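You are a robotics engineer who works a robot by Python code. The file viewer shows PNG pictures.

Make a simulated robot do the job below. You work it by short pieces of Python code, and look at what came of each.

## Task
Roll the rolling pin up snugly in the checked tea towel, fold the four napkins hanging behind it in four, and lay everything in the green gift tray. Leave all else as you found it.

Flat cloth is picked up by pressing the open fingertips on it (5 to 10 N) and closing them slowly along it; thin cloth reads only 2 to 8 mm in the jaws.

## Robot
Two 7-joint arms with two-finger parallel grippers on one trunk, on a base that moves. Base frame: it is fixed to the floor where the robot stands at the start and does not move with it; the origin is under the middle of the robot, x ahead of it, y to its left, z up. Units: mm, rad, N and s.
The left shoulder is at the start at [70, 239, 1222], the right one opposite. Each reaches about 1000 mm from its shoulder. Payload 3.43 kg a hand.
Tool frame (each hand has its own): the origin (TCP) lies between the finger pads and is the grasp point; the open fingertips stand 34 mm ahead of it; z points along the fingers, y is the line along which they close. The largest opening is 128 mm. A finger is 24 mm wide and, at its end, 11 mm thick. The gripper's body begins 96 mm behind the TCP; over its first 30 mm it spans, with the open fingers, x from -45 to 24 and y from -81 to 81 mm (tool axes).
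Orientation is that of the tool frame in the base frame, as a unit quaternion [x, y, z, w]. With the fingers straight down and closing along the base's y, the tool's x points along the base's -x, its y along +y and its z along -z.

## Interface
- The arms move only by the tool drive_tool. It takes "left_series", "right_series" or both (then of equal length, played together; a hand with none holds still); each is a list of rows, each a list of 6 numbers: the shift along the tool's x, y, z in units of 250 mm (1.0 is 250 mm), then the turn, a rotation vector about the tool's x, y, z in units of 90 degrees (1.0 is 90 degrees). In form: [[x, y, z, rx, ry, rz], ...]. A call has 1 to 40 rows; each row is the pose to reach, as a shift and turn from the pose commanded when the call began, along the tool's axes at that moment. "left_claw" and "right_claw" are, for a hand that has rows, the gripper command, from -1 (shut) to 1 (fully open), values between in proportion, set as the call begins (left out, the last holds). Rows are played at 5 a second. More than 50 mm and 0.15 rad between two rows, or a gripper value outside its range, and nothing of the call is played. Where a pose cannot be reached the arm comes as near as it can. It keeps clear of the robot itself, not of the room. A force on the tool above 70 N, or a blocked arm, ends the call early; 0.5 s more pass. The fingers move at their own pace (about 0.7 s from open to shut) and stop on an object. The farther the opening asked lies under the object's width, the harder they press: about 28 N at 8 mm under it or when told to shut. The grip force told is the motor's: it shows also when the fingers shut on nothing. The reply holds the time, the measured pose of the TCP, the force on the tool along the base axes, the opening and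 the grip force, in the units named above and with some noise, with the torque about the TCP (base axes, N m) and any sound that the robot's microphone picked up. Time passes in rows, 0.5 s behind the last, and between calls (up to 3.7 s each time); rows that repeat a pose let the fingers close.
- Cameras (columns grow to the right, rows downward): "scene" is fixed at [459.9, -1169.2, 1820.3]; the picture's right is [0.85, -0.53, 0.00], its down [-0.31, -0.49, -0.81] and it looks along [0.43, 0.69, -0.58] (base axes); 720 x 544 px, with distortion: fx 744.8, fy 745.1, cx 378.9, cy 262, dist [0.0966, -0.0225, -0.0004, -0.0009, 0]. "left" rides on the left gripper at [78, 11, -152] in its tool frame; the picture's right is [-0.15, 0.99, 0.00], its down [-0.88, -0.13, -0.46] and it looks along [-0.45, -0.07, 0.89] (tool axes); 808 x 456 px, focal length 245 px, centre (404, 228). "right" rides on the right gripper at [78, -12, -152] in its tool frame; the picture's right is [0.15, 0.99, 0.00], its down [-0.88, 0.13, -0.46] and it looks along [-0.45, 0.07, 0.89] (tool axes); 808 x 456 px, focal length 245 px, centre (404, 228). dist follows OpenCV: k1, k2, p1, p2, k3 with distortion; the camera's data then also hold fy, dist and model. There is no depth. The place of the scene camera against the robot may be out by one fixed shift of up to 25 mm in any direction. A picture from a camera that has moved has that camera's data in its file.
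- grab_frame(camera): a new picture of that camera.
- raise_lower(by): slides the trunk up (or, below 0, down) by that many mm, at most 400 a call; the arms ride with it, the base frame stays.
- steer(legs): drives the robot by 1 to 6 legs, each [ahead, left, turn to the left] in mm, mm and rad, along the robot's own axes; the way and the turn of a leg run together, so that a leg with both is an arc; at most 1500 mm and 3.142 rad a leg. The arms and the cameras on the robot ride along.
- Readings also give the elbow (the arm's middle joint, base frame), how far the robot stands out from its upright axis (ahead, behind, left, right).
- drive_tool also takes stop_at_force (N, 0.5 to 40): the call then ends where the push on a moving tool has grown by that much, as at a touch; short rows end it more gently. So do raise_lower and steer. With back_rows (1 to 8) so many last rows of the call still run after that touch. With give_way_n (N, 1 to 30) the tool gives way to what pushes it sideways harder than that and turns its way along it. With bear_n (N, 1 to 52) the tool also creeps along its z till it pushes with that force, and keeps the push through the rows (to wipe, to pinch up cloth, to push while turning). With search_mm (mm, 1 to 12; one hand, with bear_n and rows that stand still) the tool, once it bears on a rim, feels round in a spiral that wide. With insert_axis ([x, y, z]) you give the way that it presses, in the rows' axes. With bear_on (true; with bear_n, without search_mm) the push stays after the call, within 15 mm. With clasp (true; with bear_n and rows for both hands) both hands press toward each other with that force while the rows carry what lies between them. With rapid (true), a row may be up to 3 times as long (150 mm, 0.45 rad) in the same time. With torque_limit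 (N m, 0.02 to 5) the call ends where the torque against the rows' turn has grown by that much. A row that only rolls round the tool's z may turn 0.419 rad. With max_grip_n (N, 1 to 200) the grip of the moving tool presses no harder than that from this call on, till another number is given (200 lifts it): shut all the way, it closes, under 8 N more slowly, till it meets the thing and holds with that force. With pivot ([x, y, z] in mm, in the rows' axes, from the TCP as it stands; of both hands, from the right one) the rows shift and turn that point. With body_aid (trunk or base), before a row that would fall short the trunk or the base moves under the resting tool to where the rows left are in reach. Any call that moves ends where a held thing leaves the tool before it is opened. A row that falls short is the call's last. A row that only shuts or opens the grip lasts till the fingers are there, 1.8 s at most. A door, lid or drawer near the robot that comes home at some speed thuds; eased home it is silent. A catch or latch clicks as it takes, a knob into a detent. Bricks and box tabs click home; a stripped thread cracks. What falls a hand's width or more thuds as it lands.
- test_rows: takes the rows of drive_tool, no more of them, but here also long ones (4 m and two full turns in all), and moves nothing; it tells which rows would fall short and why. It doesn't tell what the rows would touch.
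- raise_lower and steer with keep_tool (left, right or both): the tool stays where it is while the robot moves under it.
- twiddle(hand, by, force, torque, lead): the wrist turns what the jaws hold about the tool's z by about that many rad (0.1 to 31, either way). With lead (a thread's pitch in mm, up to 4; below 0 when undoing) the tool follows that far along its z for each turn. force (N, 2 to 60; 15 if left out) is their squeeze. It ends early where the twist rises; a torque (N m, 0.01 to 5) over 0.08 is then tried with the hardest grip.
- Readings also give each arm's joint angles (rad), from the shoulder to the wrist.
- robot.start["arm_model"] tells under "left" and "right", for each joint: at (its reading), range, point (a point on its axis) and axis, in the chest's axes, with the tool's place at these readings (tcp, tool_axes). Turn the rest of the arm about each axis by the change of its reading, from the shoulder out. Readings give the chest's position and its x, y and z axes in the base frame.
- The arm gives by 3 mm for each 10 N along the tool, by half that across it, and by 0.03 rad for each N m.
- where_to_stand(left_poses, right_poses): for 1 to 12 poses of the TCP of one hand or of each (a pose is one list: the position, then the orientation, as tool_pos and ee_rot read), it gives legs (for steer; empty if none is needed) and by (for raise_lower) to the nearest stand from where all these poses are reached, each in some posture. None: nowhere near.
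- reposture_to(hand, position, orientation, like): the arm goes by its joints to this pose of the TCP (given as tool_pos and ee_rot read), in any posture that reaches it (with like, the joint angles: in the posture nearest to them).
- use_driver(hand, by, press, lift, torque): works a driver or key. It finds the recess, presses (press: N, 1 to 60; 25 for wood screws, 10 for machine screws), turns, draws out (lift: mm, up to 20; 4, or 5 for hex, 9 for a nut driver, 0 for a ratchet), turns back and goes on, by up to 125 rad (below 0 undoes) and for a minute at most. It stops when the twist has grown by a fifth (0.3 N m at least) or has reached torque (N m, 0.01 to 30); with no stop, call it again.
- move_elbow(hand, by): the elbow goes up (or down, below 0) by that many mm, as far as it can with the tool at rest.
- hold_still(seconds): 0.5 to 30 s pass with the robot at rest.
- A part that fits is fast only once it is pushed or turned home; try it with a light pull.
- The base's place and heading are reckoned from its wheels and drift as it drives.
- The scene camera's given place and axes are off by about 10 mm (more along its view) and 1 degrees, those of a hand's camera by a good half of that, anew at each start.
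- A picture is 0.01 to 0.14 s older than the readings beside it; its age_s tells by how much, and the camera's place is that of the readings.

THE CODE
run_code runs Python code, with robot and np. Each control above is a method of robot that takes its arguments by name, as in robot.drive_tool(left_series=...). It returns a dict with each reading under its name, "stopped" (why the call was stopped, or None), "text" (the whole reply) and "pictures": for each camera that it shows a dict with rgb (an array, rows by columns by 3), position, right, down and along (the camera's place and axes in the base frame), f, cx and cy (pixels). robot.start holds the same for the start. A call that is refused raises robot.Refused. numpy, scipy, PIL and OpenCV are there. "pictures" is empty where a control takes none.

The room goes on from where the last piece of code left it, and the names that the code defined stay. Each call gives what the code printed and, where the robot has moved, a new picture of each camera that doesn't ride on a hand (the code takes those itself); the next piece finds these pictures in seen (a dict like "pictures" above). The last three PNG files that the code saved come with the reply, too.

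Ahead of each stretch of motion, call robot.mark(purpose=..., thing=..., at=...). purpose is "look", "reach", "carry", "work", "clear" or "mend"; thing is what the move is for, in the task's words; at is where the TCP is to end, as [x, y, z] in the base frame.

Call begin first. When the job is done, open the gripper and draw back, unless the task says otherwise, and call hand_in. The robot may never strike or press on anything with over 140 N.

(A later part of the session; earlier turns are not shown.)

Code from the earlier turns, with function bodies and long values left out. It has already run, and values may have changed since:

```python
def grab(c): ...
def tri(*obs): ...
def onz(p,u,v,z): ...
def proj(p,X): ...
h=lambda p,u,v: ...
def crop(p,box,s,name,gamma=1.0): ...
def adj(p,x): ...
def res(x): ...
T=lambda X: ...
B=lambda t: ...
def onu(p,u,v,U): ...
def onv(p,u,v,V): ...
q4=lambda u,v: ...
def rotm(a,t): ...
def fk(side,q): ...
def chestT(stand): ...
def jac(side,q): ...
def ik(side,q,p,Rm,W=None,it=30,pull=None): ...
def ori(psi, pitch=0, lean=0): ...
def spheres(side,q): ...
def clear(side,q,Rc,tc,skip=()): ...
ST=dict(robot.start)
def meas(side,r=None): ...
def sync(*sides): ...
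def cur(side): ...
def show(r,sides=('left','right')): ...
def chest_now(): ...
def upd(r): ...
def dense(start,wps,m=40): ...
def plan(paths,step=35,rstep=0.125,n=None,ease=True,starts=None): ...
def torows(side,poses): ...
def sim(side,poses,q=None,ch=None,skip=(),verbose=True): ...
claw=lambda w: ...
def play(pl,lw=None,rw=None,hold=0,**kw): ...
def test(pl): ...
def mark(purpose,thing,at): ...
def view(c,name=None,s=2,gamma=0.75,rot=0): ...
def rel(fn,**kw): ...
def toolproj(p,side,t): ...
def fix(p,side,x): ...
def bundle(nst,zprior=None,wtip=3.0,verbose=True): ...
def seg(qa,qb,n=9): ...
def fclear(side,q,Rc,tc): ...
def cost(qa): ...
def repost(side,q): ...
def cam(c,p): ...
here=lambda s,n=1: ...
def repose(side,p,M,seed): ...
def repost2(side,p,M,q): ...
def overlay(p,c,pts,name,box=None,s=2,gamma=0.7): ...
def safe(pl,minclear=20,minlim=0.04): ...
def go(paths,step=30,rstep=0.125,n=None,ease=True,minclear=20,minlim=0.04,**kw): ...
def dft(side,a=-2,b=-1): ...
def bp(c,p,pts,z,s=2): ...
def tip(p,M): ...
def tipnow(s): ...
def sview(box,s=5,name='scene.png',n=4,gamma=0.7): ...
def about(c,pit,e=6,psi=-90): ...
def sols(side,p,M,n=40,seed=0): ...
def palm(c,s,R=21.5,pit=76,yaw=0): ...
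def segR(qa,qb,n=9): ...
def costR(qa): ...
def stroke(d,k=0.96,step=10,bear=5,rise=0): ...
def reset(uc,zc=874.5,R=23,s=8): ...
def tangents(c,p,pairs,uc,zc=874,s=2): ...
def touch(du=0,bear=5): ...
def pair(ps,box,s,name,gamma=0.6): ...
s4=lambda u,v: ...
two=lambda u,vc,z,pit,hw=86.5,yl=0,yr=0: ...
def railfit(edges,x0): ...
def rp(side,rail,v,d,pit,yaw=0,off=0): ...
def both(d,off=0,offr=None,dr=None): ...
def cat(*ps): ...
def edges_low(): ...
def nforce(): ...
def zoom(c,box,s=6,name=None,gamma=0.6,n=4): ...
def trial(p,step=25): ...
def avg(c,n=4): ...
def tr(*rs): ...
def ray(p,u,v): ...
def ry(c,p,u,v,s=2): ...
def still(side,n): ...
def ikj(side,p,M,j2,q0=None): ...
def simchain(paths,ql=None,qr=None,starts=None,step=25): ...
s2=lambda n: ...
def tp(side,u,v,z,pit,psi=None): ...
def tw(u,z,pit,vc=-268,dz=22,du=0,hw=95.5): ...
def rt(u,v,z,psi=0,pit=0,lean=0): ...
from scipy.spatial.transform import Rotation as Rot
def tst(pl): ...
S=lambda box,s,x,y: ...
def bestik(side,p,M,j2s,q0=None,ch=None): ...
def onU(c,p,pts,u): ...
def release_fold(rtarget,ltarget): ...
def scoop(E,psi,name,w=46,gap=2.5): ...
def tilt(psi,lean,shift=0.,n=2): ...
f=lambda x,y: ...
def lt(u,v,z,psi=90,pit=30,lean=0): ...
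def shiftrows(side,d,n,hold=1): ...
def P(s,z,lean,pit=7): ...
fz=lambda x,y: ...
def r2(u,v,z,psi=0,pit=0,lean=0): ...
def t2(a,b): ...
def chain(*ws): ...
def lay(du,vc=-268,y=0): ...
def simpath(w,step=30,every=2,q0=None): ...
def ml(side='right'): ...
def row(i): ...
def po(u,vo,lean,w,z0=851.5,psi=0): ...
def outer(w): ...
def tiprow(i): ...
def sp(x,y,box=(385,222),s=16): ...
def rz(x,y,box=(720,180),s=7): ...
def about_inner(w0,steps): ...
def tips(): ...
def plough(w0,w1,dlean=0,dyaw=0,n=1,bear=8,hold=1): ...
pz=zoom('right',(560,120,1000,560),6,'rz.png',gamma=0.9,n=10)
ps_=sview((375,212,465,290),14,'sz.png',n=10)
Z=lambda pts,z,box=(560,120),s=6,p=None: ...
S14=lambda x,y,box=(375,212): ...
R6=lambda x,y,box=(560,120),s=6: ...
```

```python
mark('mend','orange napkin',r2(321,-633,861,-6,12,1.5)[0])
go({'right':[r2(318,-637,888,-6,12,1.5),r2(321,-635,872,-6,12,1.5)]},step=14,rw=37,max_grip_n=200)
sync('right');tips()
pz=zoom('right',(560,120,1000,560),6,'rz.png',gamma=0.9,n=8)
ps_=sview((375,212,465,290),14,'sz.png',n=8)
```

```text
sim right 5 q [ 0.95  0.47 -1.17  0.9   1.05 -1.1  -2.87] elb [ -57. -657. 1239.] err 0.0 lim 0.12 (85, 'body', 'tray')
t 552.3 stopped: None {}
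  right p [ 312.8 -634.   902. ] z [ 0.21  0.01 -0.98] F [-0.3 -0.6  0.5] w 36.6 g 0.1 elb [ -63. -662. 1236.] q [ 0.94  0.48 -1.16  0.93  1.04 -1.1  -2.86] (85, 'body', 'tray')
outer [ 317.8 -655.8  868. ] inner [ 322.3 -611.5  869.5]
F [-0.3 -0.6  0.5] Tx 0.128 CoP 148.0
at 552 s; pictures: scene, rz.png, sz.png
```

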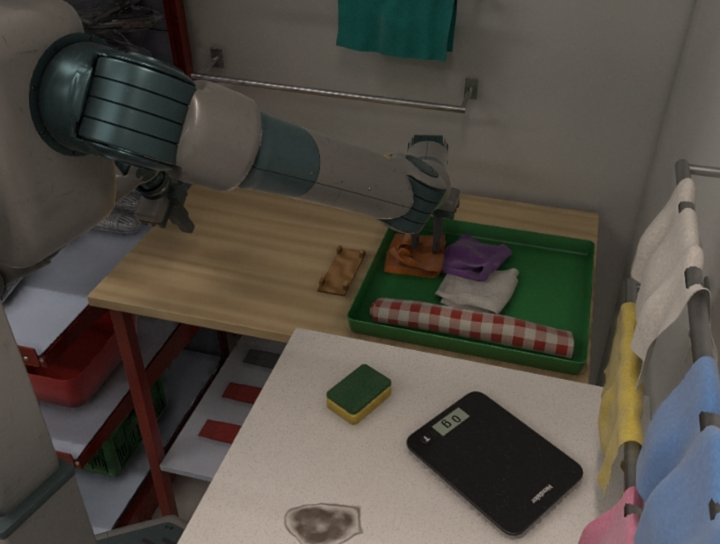

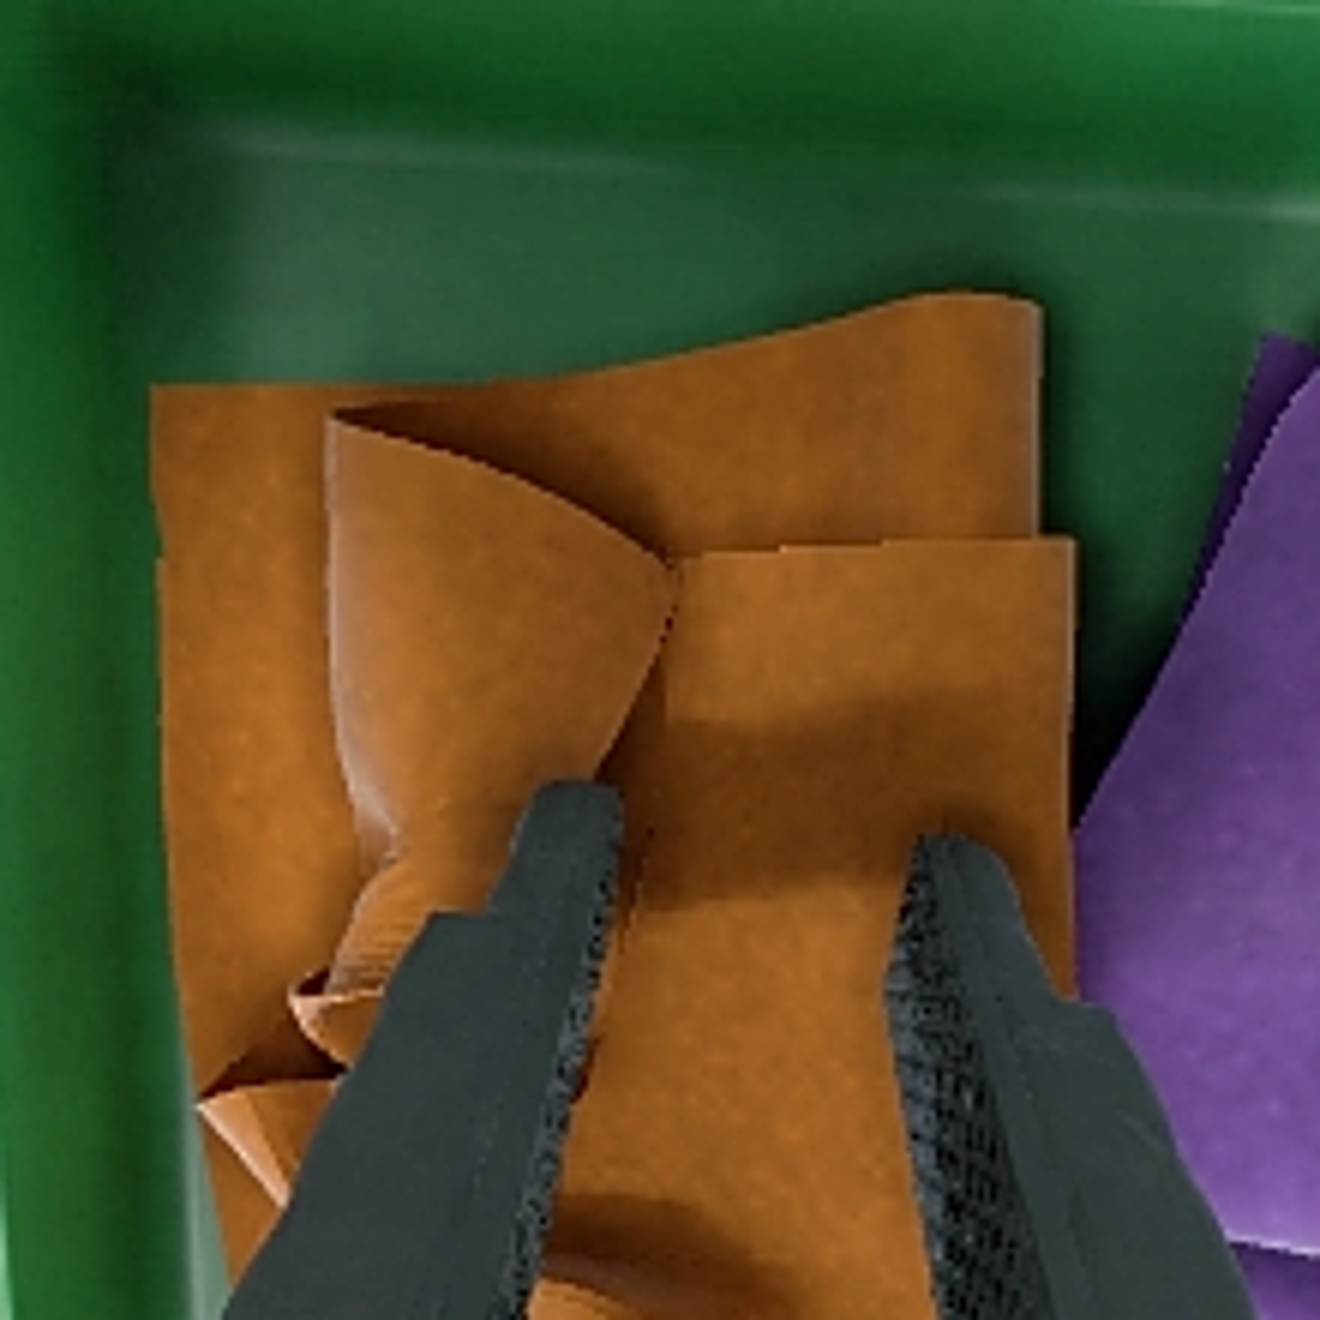

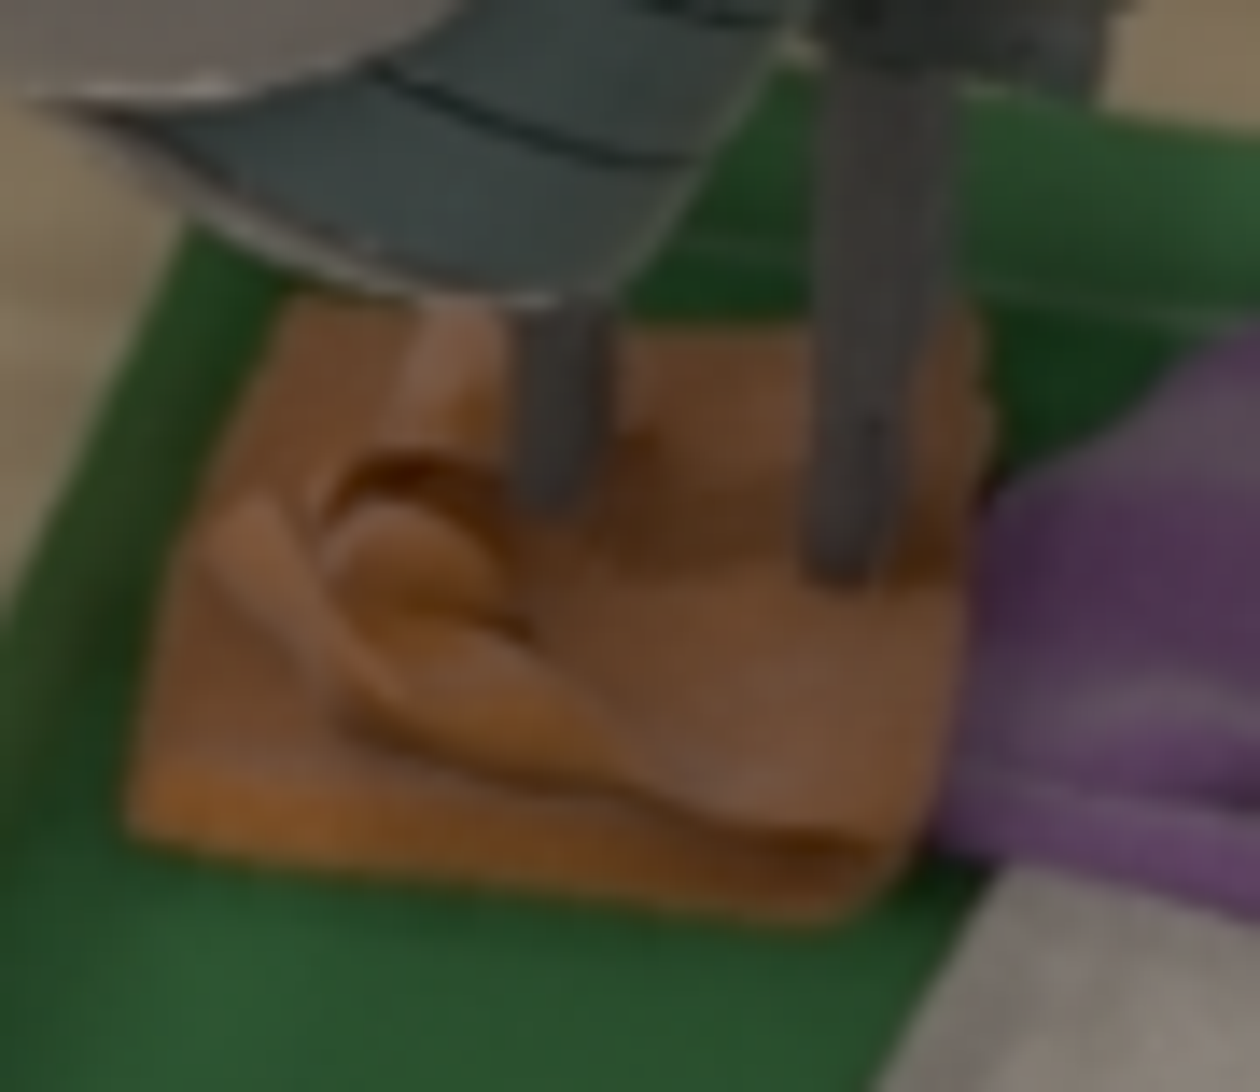

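```python
play({'right':shiftrows('right',(0,0.5,-5),2,hold=4)},bear_n=12)
tips()
pz=zoom('right',(560,120,1000,560),6,'rz.png',gamma=0.9,n=8)
```

```text
t 553.6 stopped: None {}
  right p [ 315.9 -633.6  893.2] z [ 0.21  0.   -0.98] F [-2.3 -0.6 11.8] w 36.6 g 0.0 elb [ -56. -652. 1233.] q [ 0.94  0.45 -1.16  0.87  1.04 -1.08 -2.88] (77, 'body', 'tray')
outer [ 320.8 -655.8  859.4] inner [ 325.3 -611.4  860.5]
F [-2.3 -0.6 11.8] Tx -0.24 CoP -18.7
at 554 s; pictures: scene, rz.png
```

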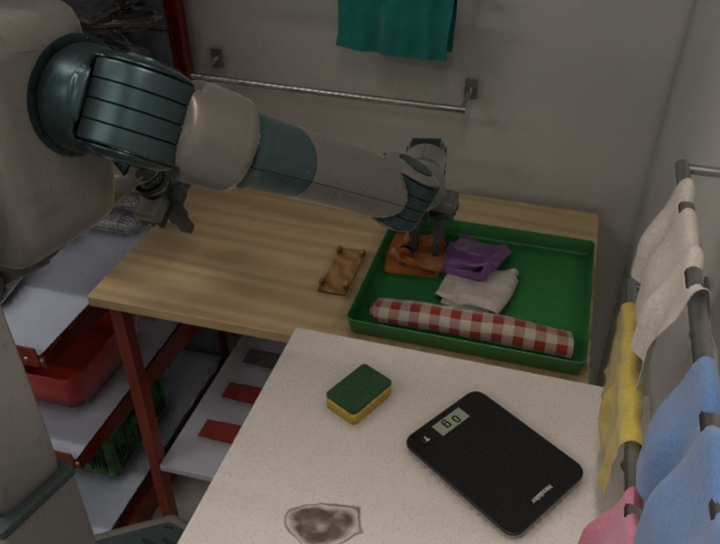

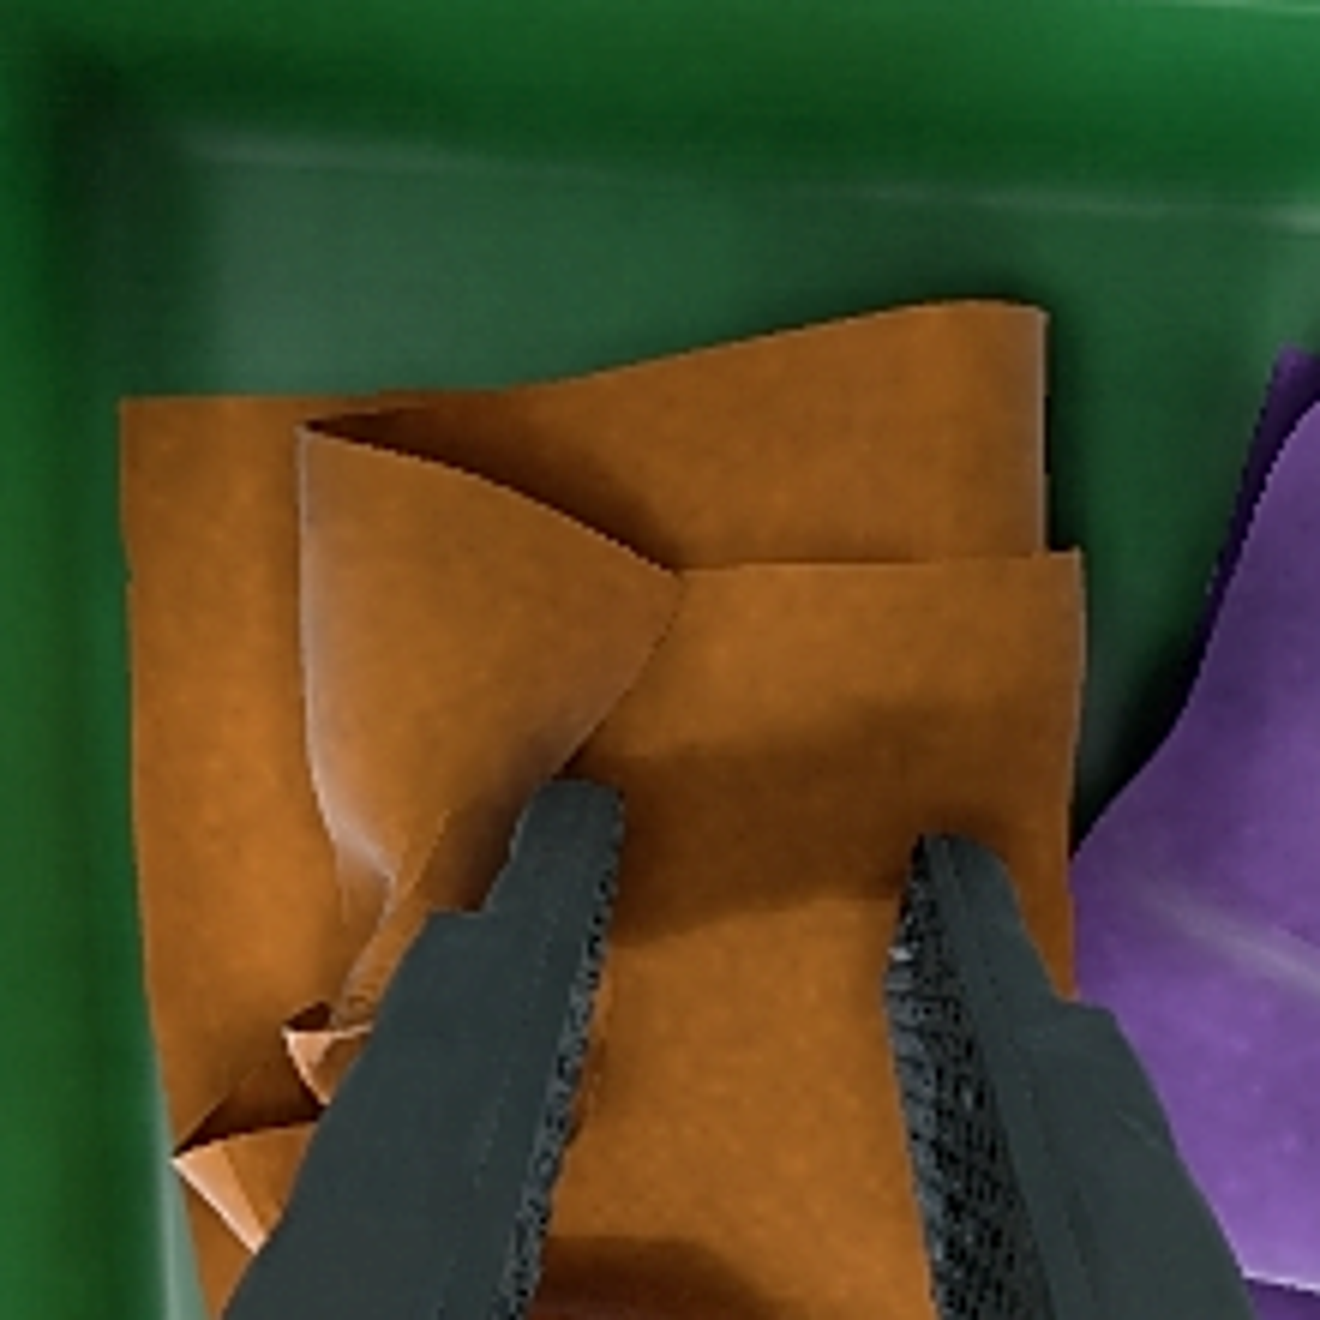

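```python
def relean(dl,bear=12,hold=2):
    p,M=cur('right');w=ST['right_width'];c=p+34*M[:,2]+(w/2+4)*M[:,1];Mk=Rot.from_rotvec(M[:,0]*np.radians(dl)).as_matrix()@M
    play({'right':[(c-(w/2+4)*Mk[:,1]-34*Mk[:,2],Mk)]},bear_n=bear,hold=hold);tips()
relean(-0.8)
```

```text
t 554.4 stopped: None {}
  right p [ 316.  -633.2  893. ] z [ 0.21 -0.01 -0.98] F [-2.5 -1.7 10.6] w 36.6 g 0.1 elb [ -55. -651. 1233.] q [ 0.94  0.45 -1.16  0.88  1.03 -1.08 -2.87] (78, 'body', 'tray')
outer [ 320.9 -655.6  859.4] inner [ 325.5 -611.3  860.1]
F [-2.5 -1.7 10.6] Tx -0.1 CoP -3.8
at 554 s; pictures: scene
```

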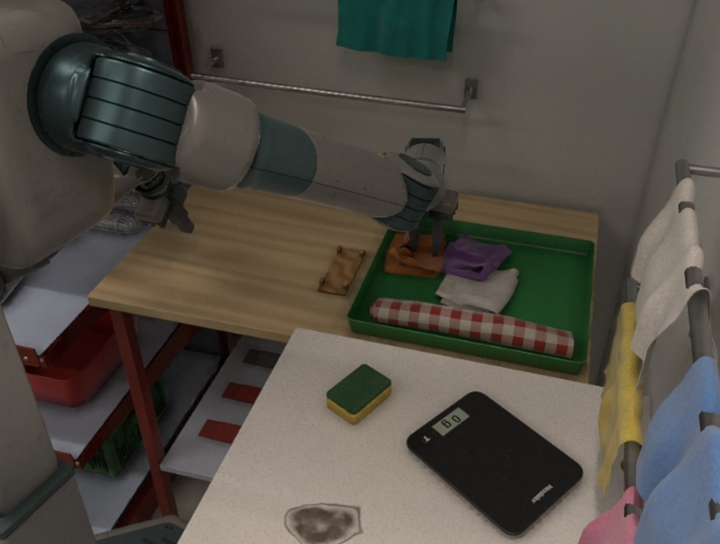

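```python
def plough(w0,w1,dlean=0,dyaw=0,n=1,bear=12,hold=2,do=0):
    p,M=cur('right');c=p+34*M[:,2]+(w0/2+4)*M[:,1];rows=[]
    for k in range(1,n+1):
        f=k/n;w=w0+(w1-w0)*f;Mk=Rot.from_euler('z',dyaw*f,degrees=True).as_matrix()@Rot.from_rotvec(M[:,0]*np.radians(dlean*f)).as_matrix()@M
        sh=M[:,1]*[1,1,0]*do*f
        rows.append((c+sh-(w/2+4)*Mk[:,1]-34*Mk[:,2],Mk))
    pl={'right':rows}
    t=tst(pl)
    if 'every row is in reach' not in t: raise Exception(t)
    play(pl,rw=w1,bear_n=bear,hold=hold,max_grip_n=200);tips()
plough(37,60,-0.3,do=6)
pz=zoom('right',(540,120,980,560),6,'rz.png',gamma=0.9,n=8)
ps_=sview((375,212,465,290),14,'sz.png',n=8)
```

```text
t 555.5 stopped: None {}
  right p [ 317.3 -629.   892.8] z [ 0.21 -0.02 -0.98] F [-1.  -2.5 12. ] w 59.5 g 0.0 elb [ -55. -650. 1233.] q [ 0.94  0.45 -1.17  0.89  1.01 -1.08 -2.84] (78, 'body', 'tray')
outer [ 321.  -663.2  859.4] inner [ 328.  -596.   859.7]
F [-1.  -2.5 12. ] Tx -0.175 CoP -7.6
at 556 s; pictures: scene, rz.png, sz.png
```

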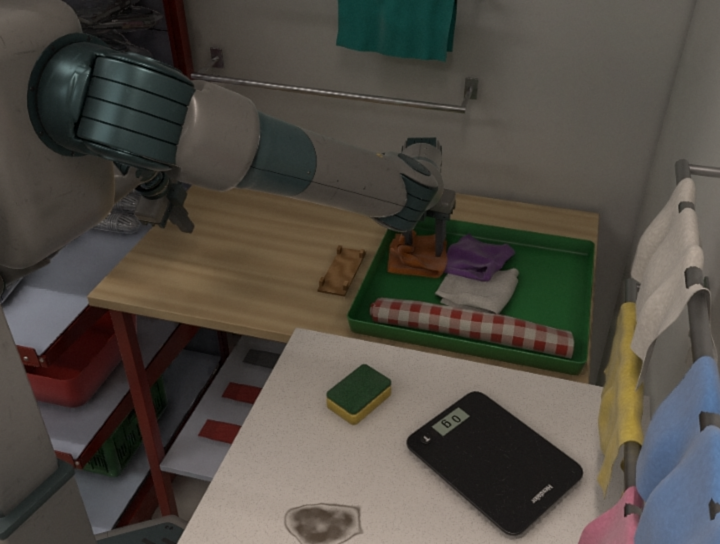

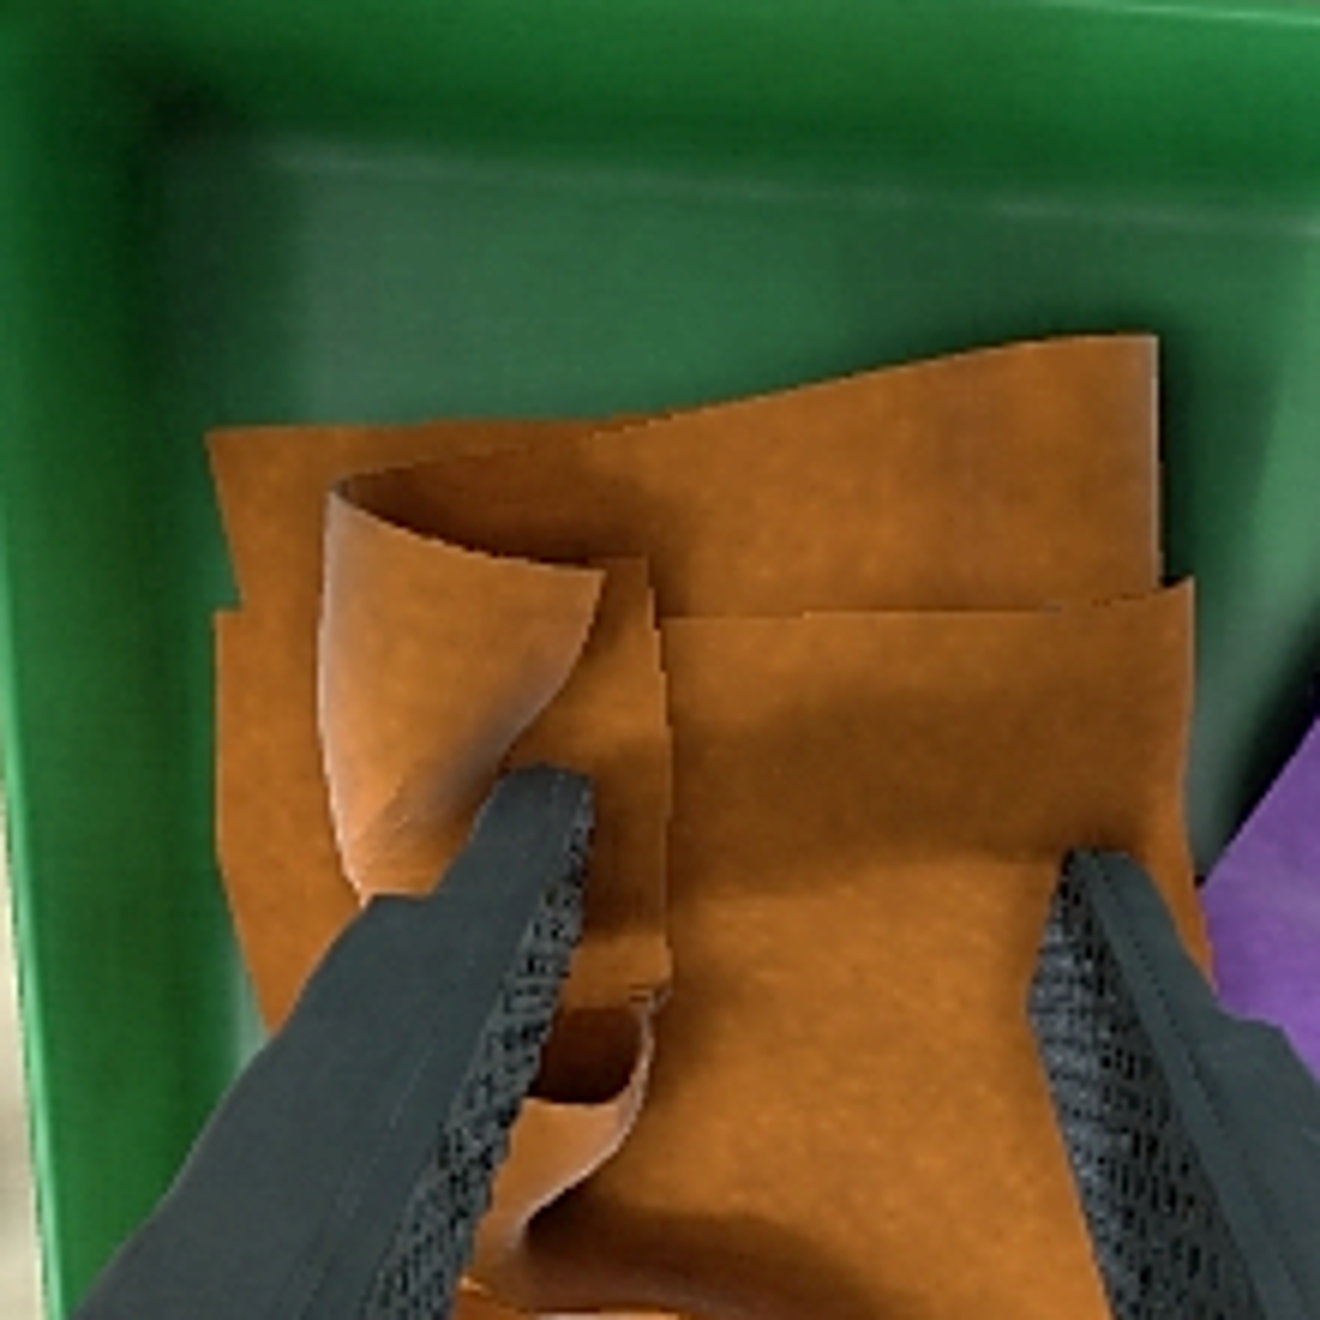

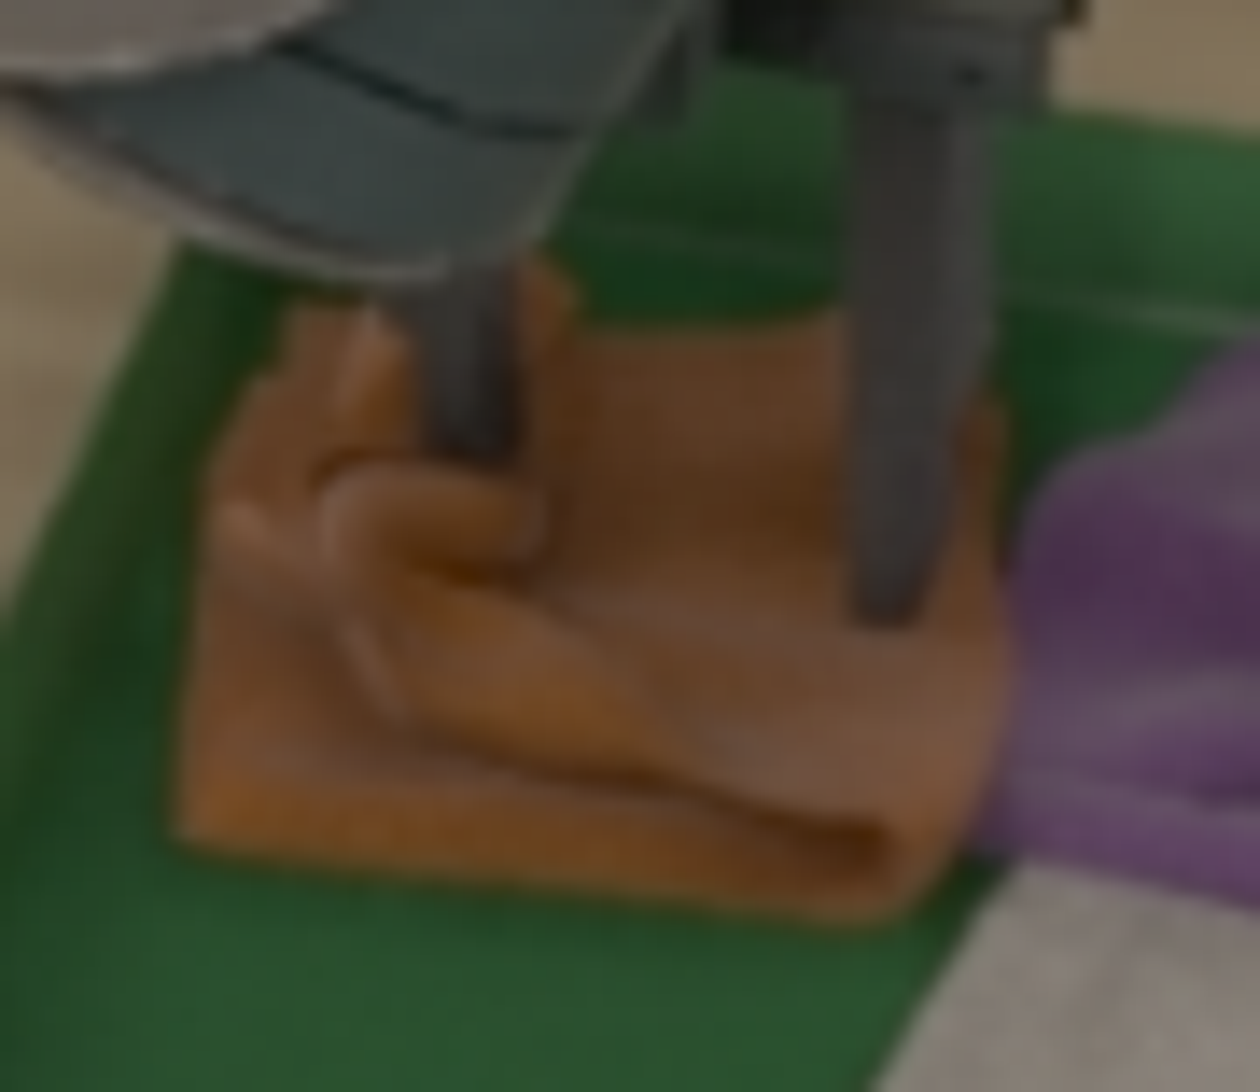

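```python
plough(60,86,-0.25,do=4)
pz=zoom('right',(520,120,1000,600),6,'rz.png',gamma=0.9,n=8)
ps_=sview((375,212,465,290),14,'sz.png',n=8)
```

```text
t 556.9 stopped: None {}
  right p [ 318.5 -617.9  892.5] z [ 0.21 -0.02 -0.98] F [-0.8 -0.9 13. ] w 85.6 g 0.0 elb [ -54. -646. 1231.] q [ 0.94  0.44 -1.18  0.9   0.99 -1.09 -2.81] (78, 'body', 'tray')
outer [ 320.8 -665.3  859.3] inner [ 330.7 -572.2  859.2]
F [-0.8 -0.9 13. ] Tx -0.193 CoP -12.3
at 557 s; pictures: scene, rz.png, sz.png
```

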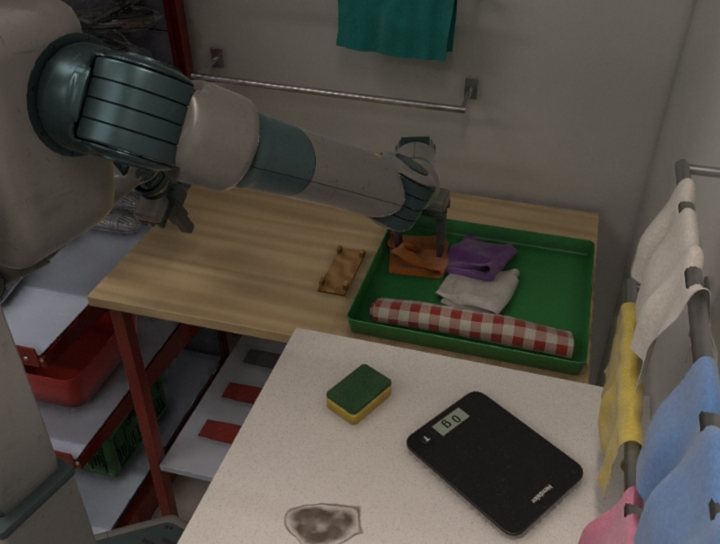

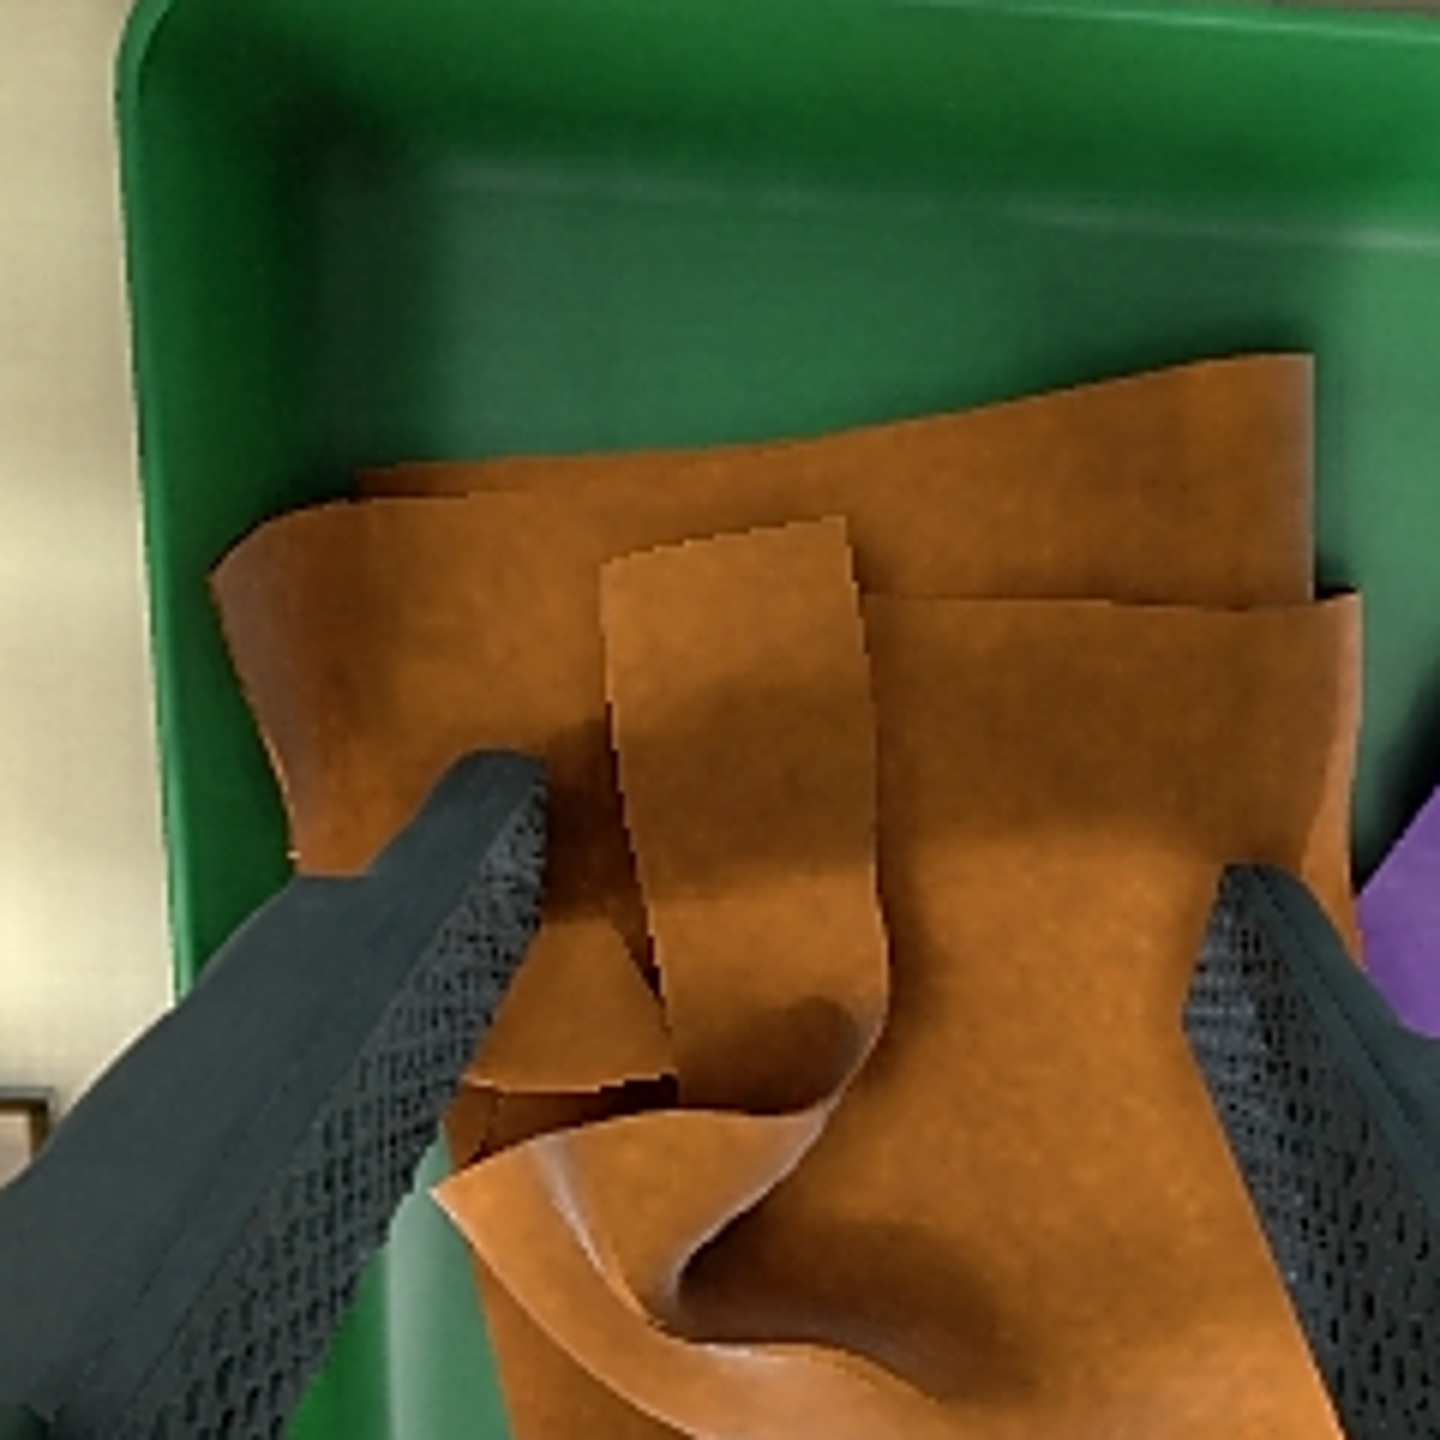

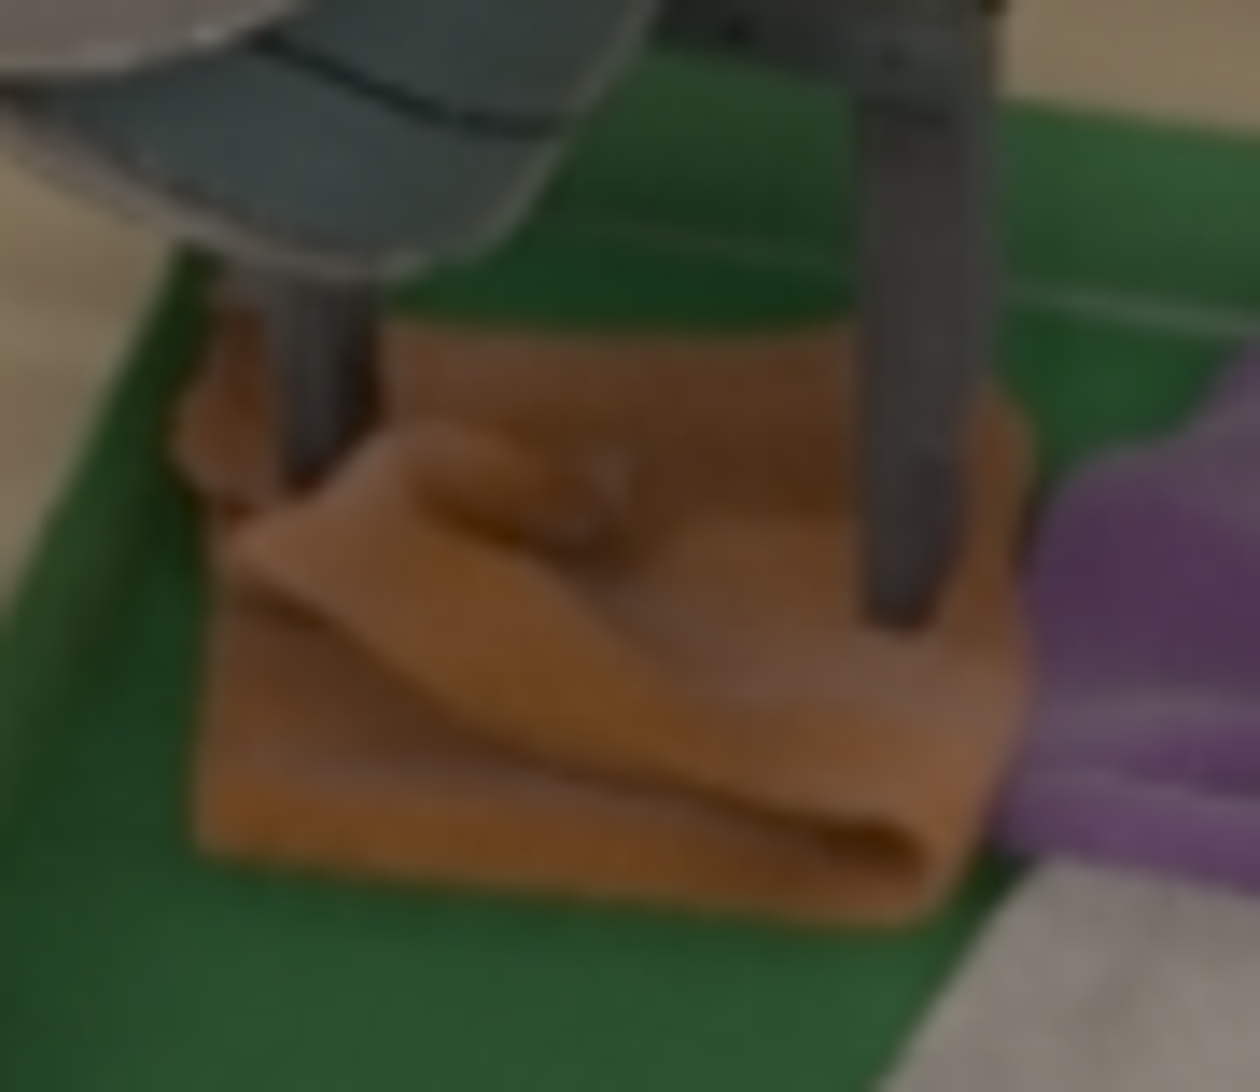

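```python
bx=(520,120)
for z in (860,870,880):print(z,Z([(845,517),(878,800),(887,990),(820,1115),(603,565),(650,950),(432,1190)],z,bx))
print(tr(S14(615,470),R6(887,990,bx)),tr(S14(575,548),R6(820,1115,bx)),tr(S14(225,548),R6(432,1190,bx)),tr(S14(430,425),R6(670,1085,bx)))
```

```text
860 [[372.5, -612.4, 860.0], [338.5, -618.1, 860.0], [313.6, -620.6, 860.0], [295.8, -612.5, 860.0], [365.5, -583.2, 860.0], [317.7, -589.4, 860.0], [283.0, -560.4, 860.0]]
870 [[371.9, -612.3, 870.0], [339.7, -617.7, 870.0], [316.1, -620.1, 870.0], [299.3, -612.4, 870.0], [365.2, -584.6, 870.0], [319.9, -590.5, 870.0], [287.2, -563.0, 870.0]]
880 [[371.3, -612.2, 880.0], [340.8, -617.3, 880.0], [318.6, -619.5, 880.0], [302.7, -612.3, 880.0], [365.0, -586.1, 880.0], [322.2, -591.7, 880.0], [291.3, -565.7, 880.0]]
(array([ 317.2, -619.3,  874.8]), [0.5, 0.5]) (array([ 299.9, -614.4,  870.8]), [2.0, 2.0]) (array([ 287. , -562.9,  869.7]), [0.0, 0.0]) (array([ 307.1, -592.8,  884.9]), [1.9, 1.9])
at 557 s; pictures: none, as the robot has not moved
```

```python
mark('mend','orange napkin',r2(334,-649,861,-6,13,2.5)[0])
p,M=cur('right')
go({'right':[(p+[0,0,30],M)]},step=16,ease=False)
go({'right':[r2(333,-646,893,-6,13,2.5),r2(334,-649,880,-6,13,2.5),r2(333,-649,868,-6,13,2.5)]},step=14,rw=20,max_grip_n=200)
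sync('right')
play(still('right',4),bear_n=8);tips()
pz=zoom('right',(560,120,1000,600),6,'rz.png',gamma=0.9,n=8)
ps_=sview((375,212,465,290),14,'sz.png',n=8)
```

```text
sim right 2 q [ 0.96  0.46 -1.17  0.96  1.   -1.14 -2.79] elb [ -55. -655. 1243.] err 0.0 lim 0.19 (88, 'body', 'tray')
t 557.9 stopped: None {}
  right p [ 316.6 -618.1  916.2] z [ 0.21 -0.02 -0.98] F [ 0.2 -0.7  0. ] w 86.0 g 0.1 elb [ -59. -661. 1239.] q [ 0.95  0.48 -1.17  0.99  1.   -1.14 -2.78] (100, 'body', 'tray')
 sim right 5 q [ 0.96  0.44 -1.13  0.78  1.08 -1.06 -2.98] elb [ -49. -647. 1239.] err 0.0 lim 0.03 (80, 'body', 'tray')
t 559.4 stopped: None {}
  right p [ 324.3 -649.7  894.8] z [ 0.23  0.03 -0.97] F [-0.8 -0.6  1.2] w 19.8 g 0.2 elb [ -53. -651. 1236.] q [ 0.95  0.45 -1.12  0.8   1.08 -1.06 -2.97] (76, 'body', 'tray')
t 560.7 stopped: None {}
  right p [ 324.9 -650.1  893.6] z [ 0.23  0.03 -0.97] F [-1.6 -0.6  6.6] w 19.7 g 0.1 elb [ -51. -648. 1236.] q [ 0.95  0.44 -1.12  0.79  1.08 -1.05 -2.98] (76, 'body', 'tray')
outer [ 331.2 -663.   859.8] inner [ 333.9 -635.5  861.2]
F [-1.6 -0.6  6.6] Tx -0.013 CoP 0.0
at 561 s; pictures: scene, rz.png, sz.png
```

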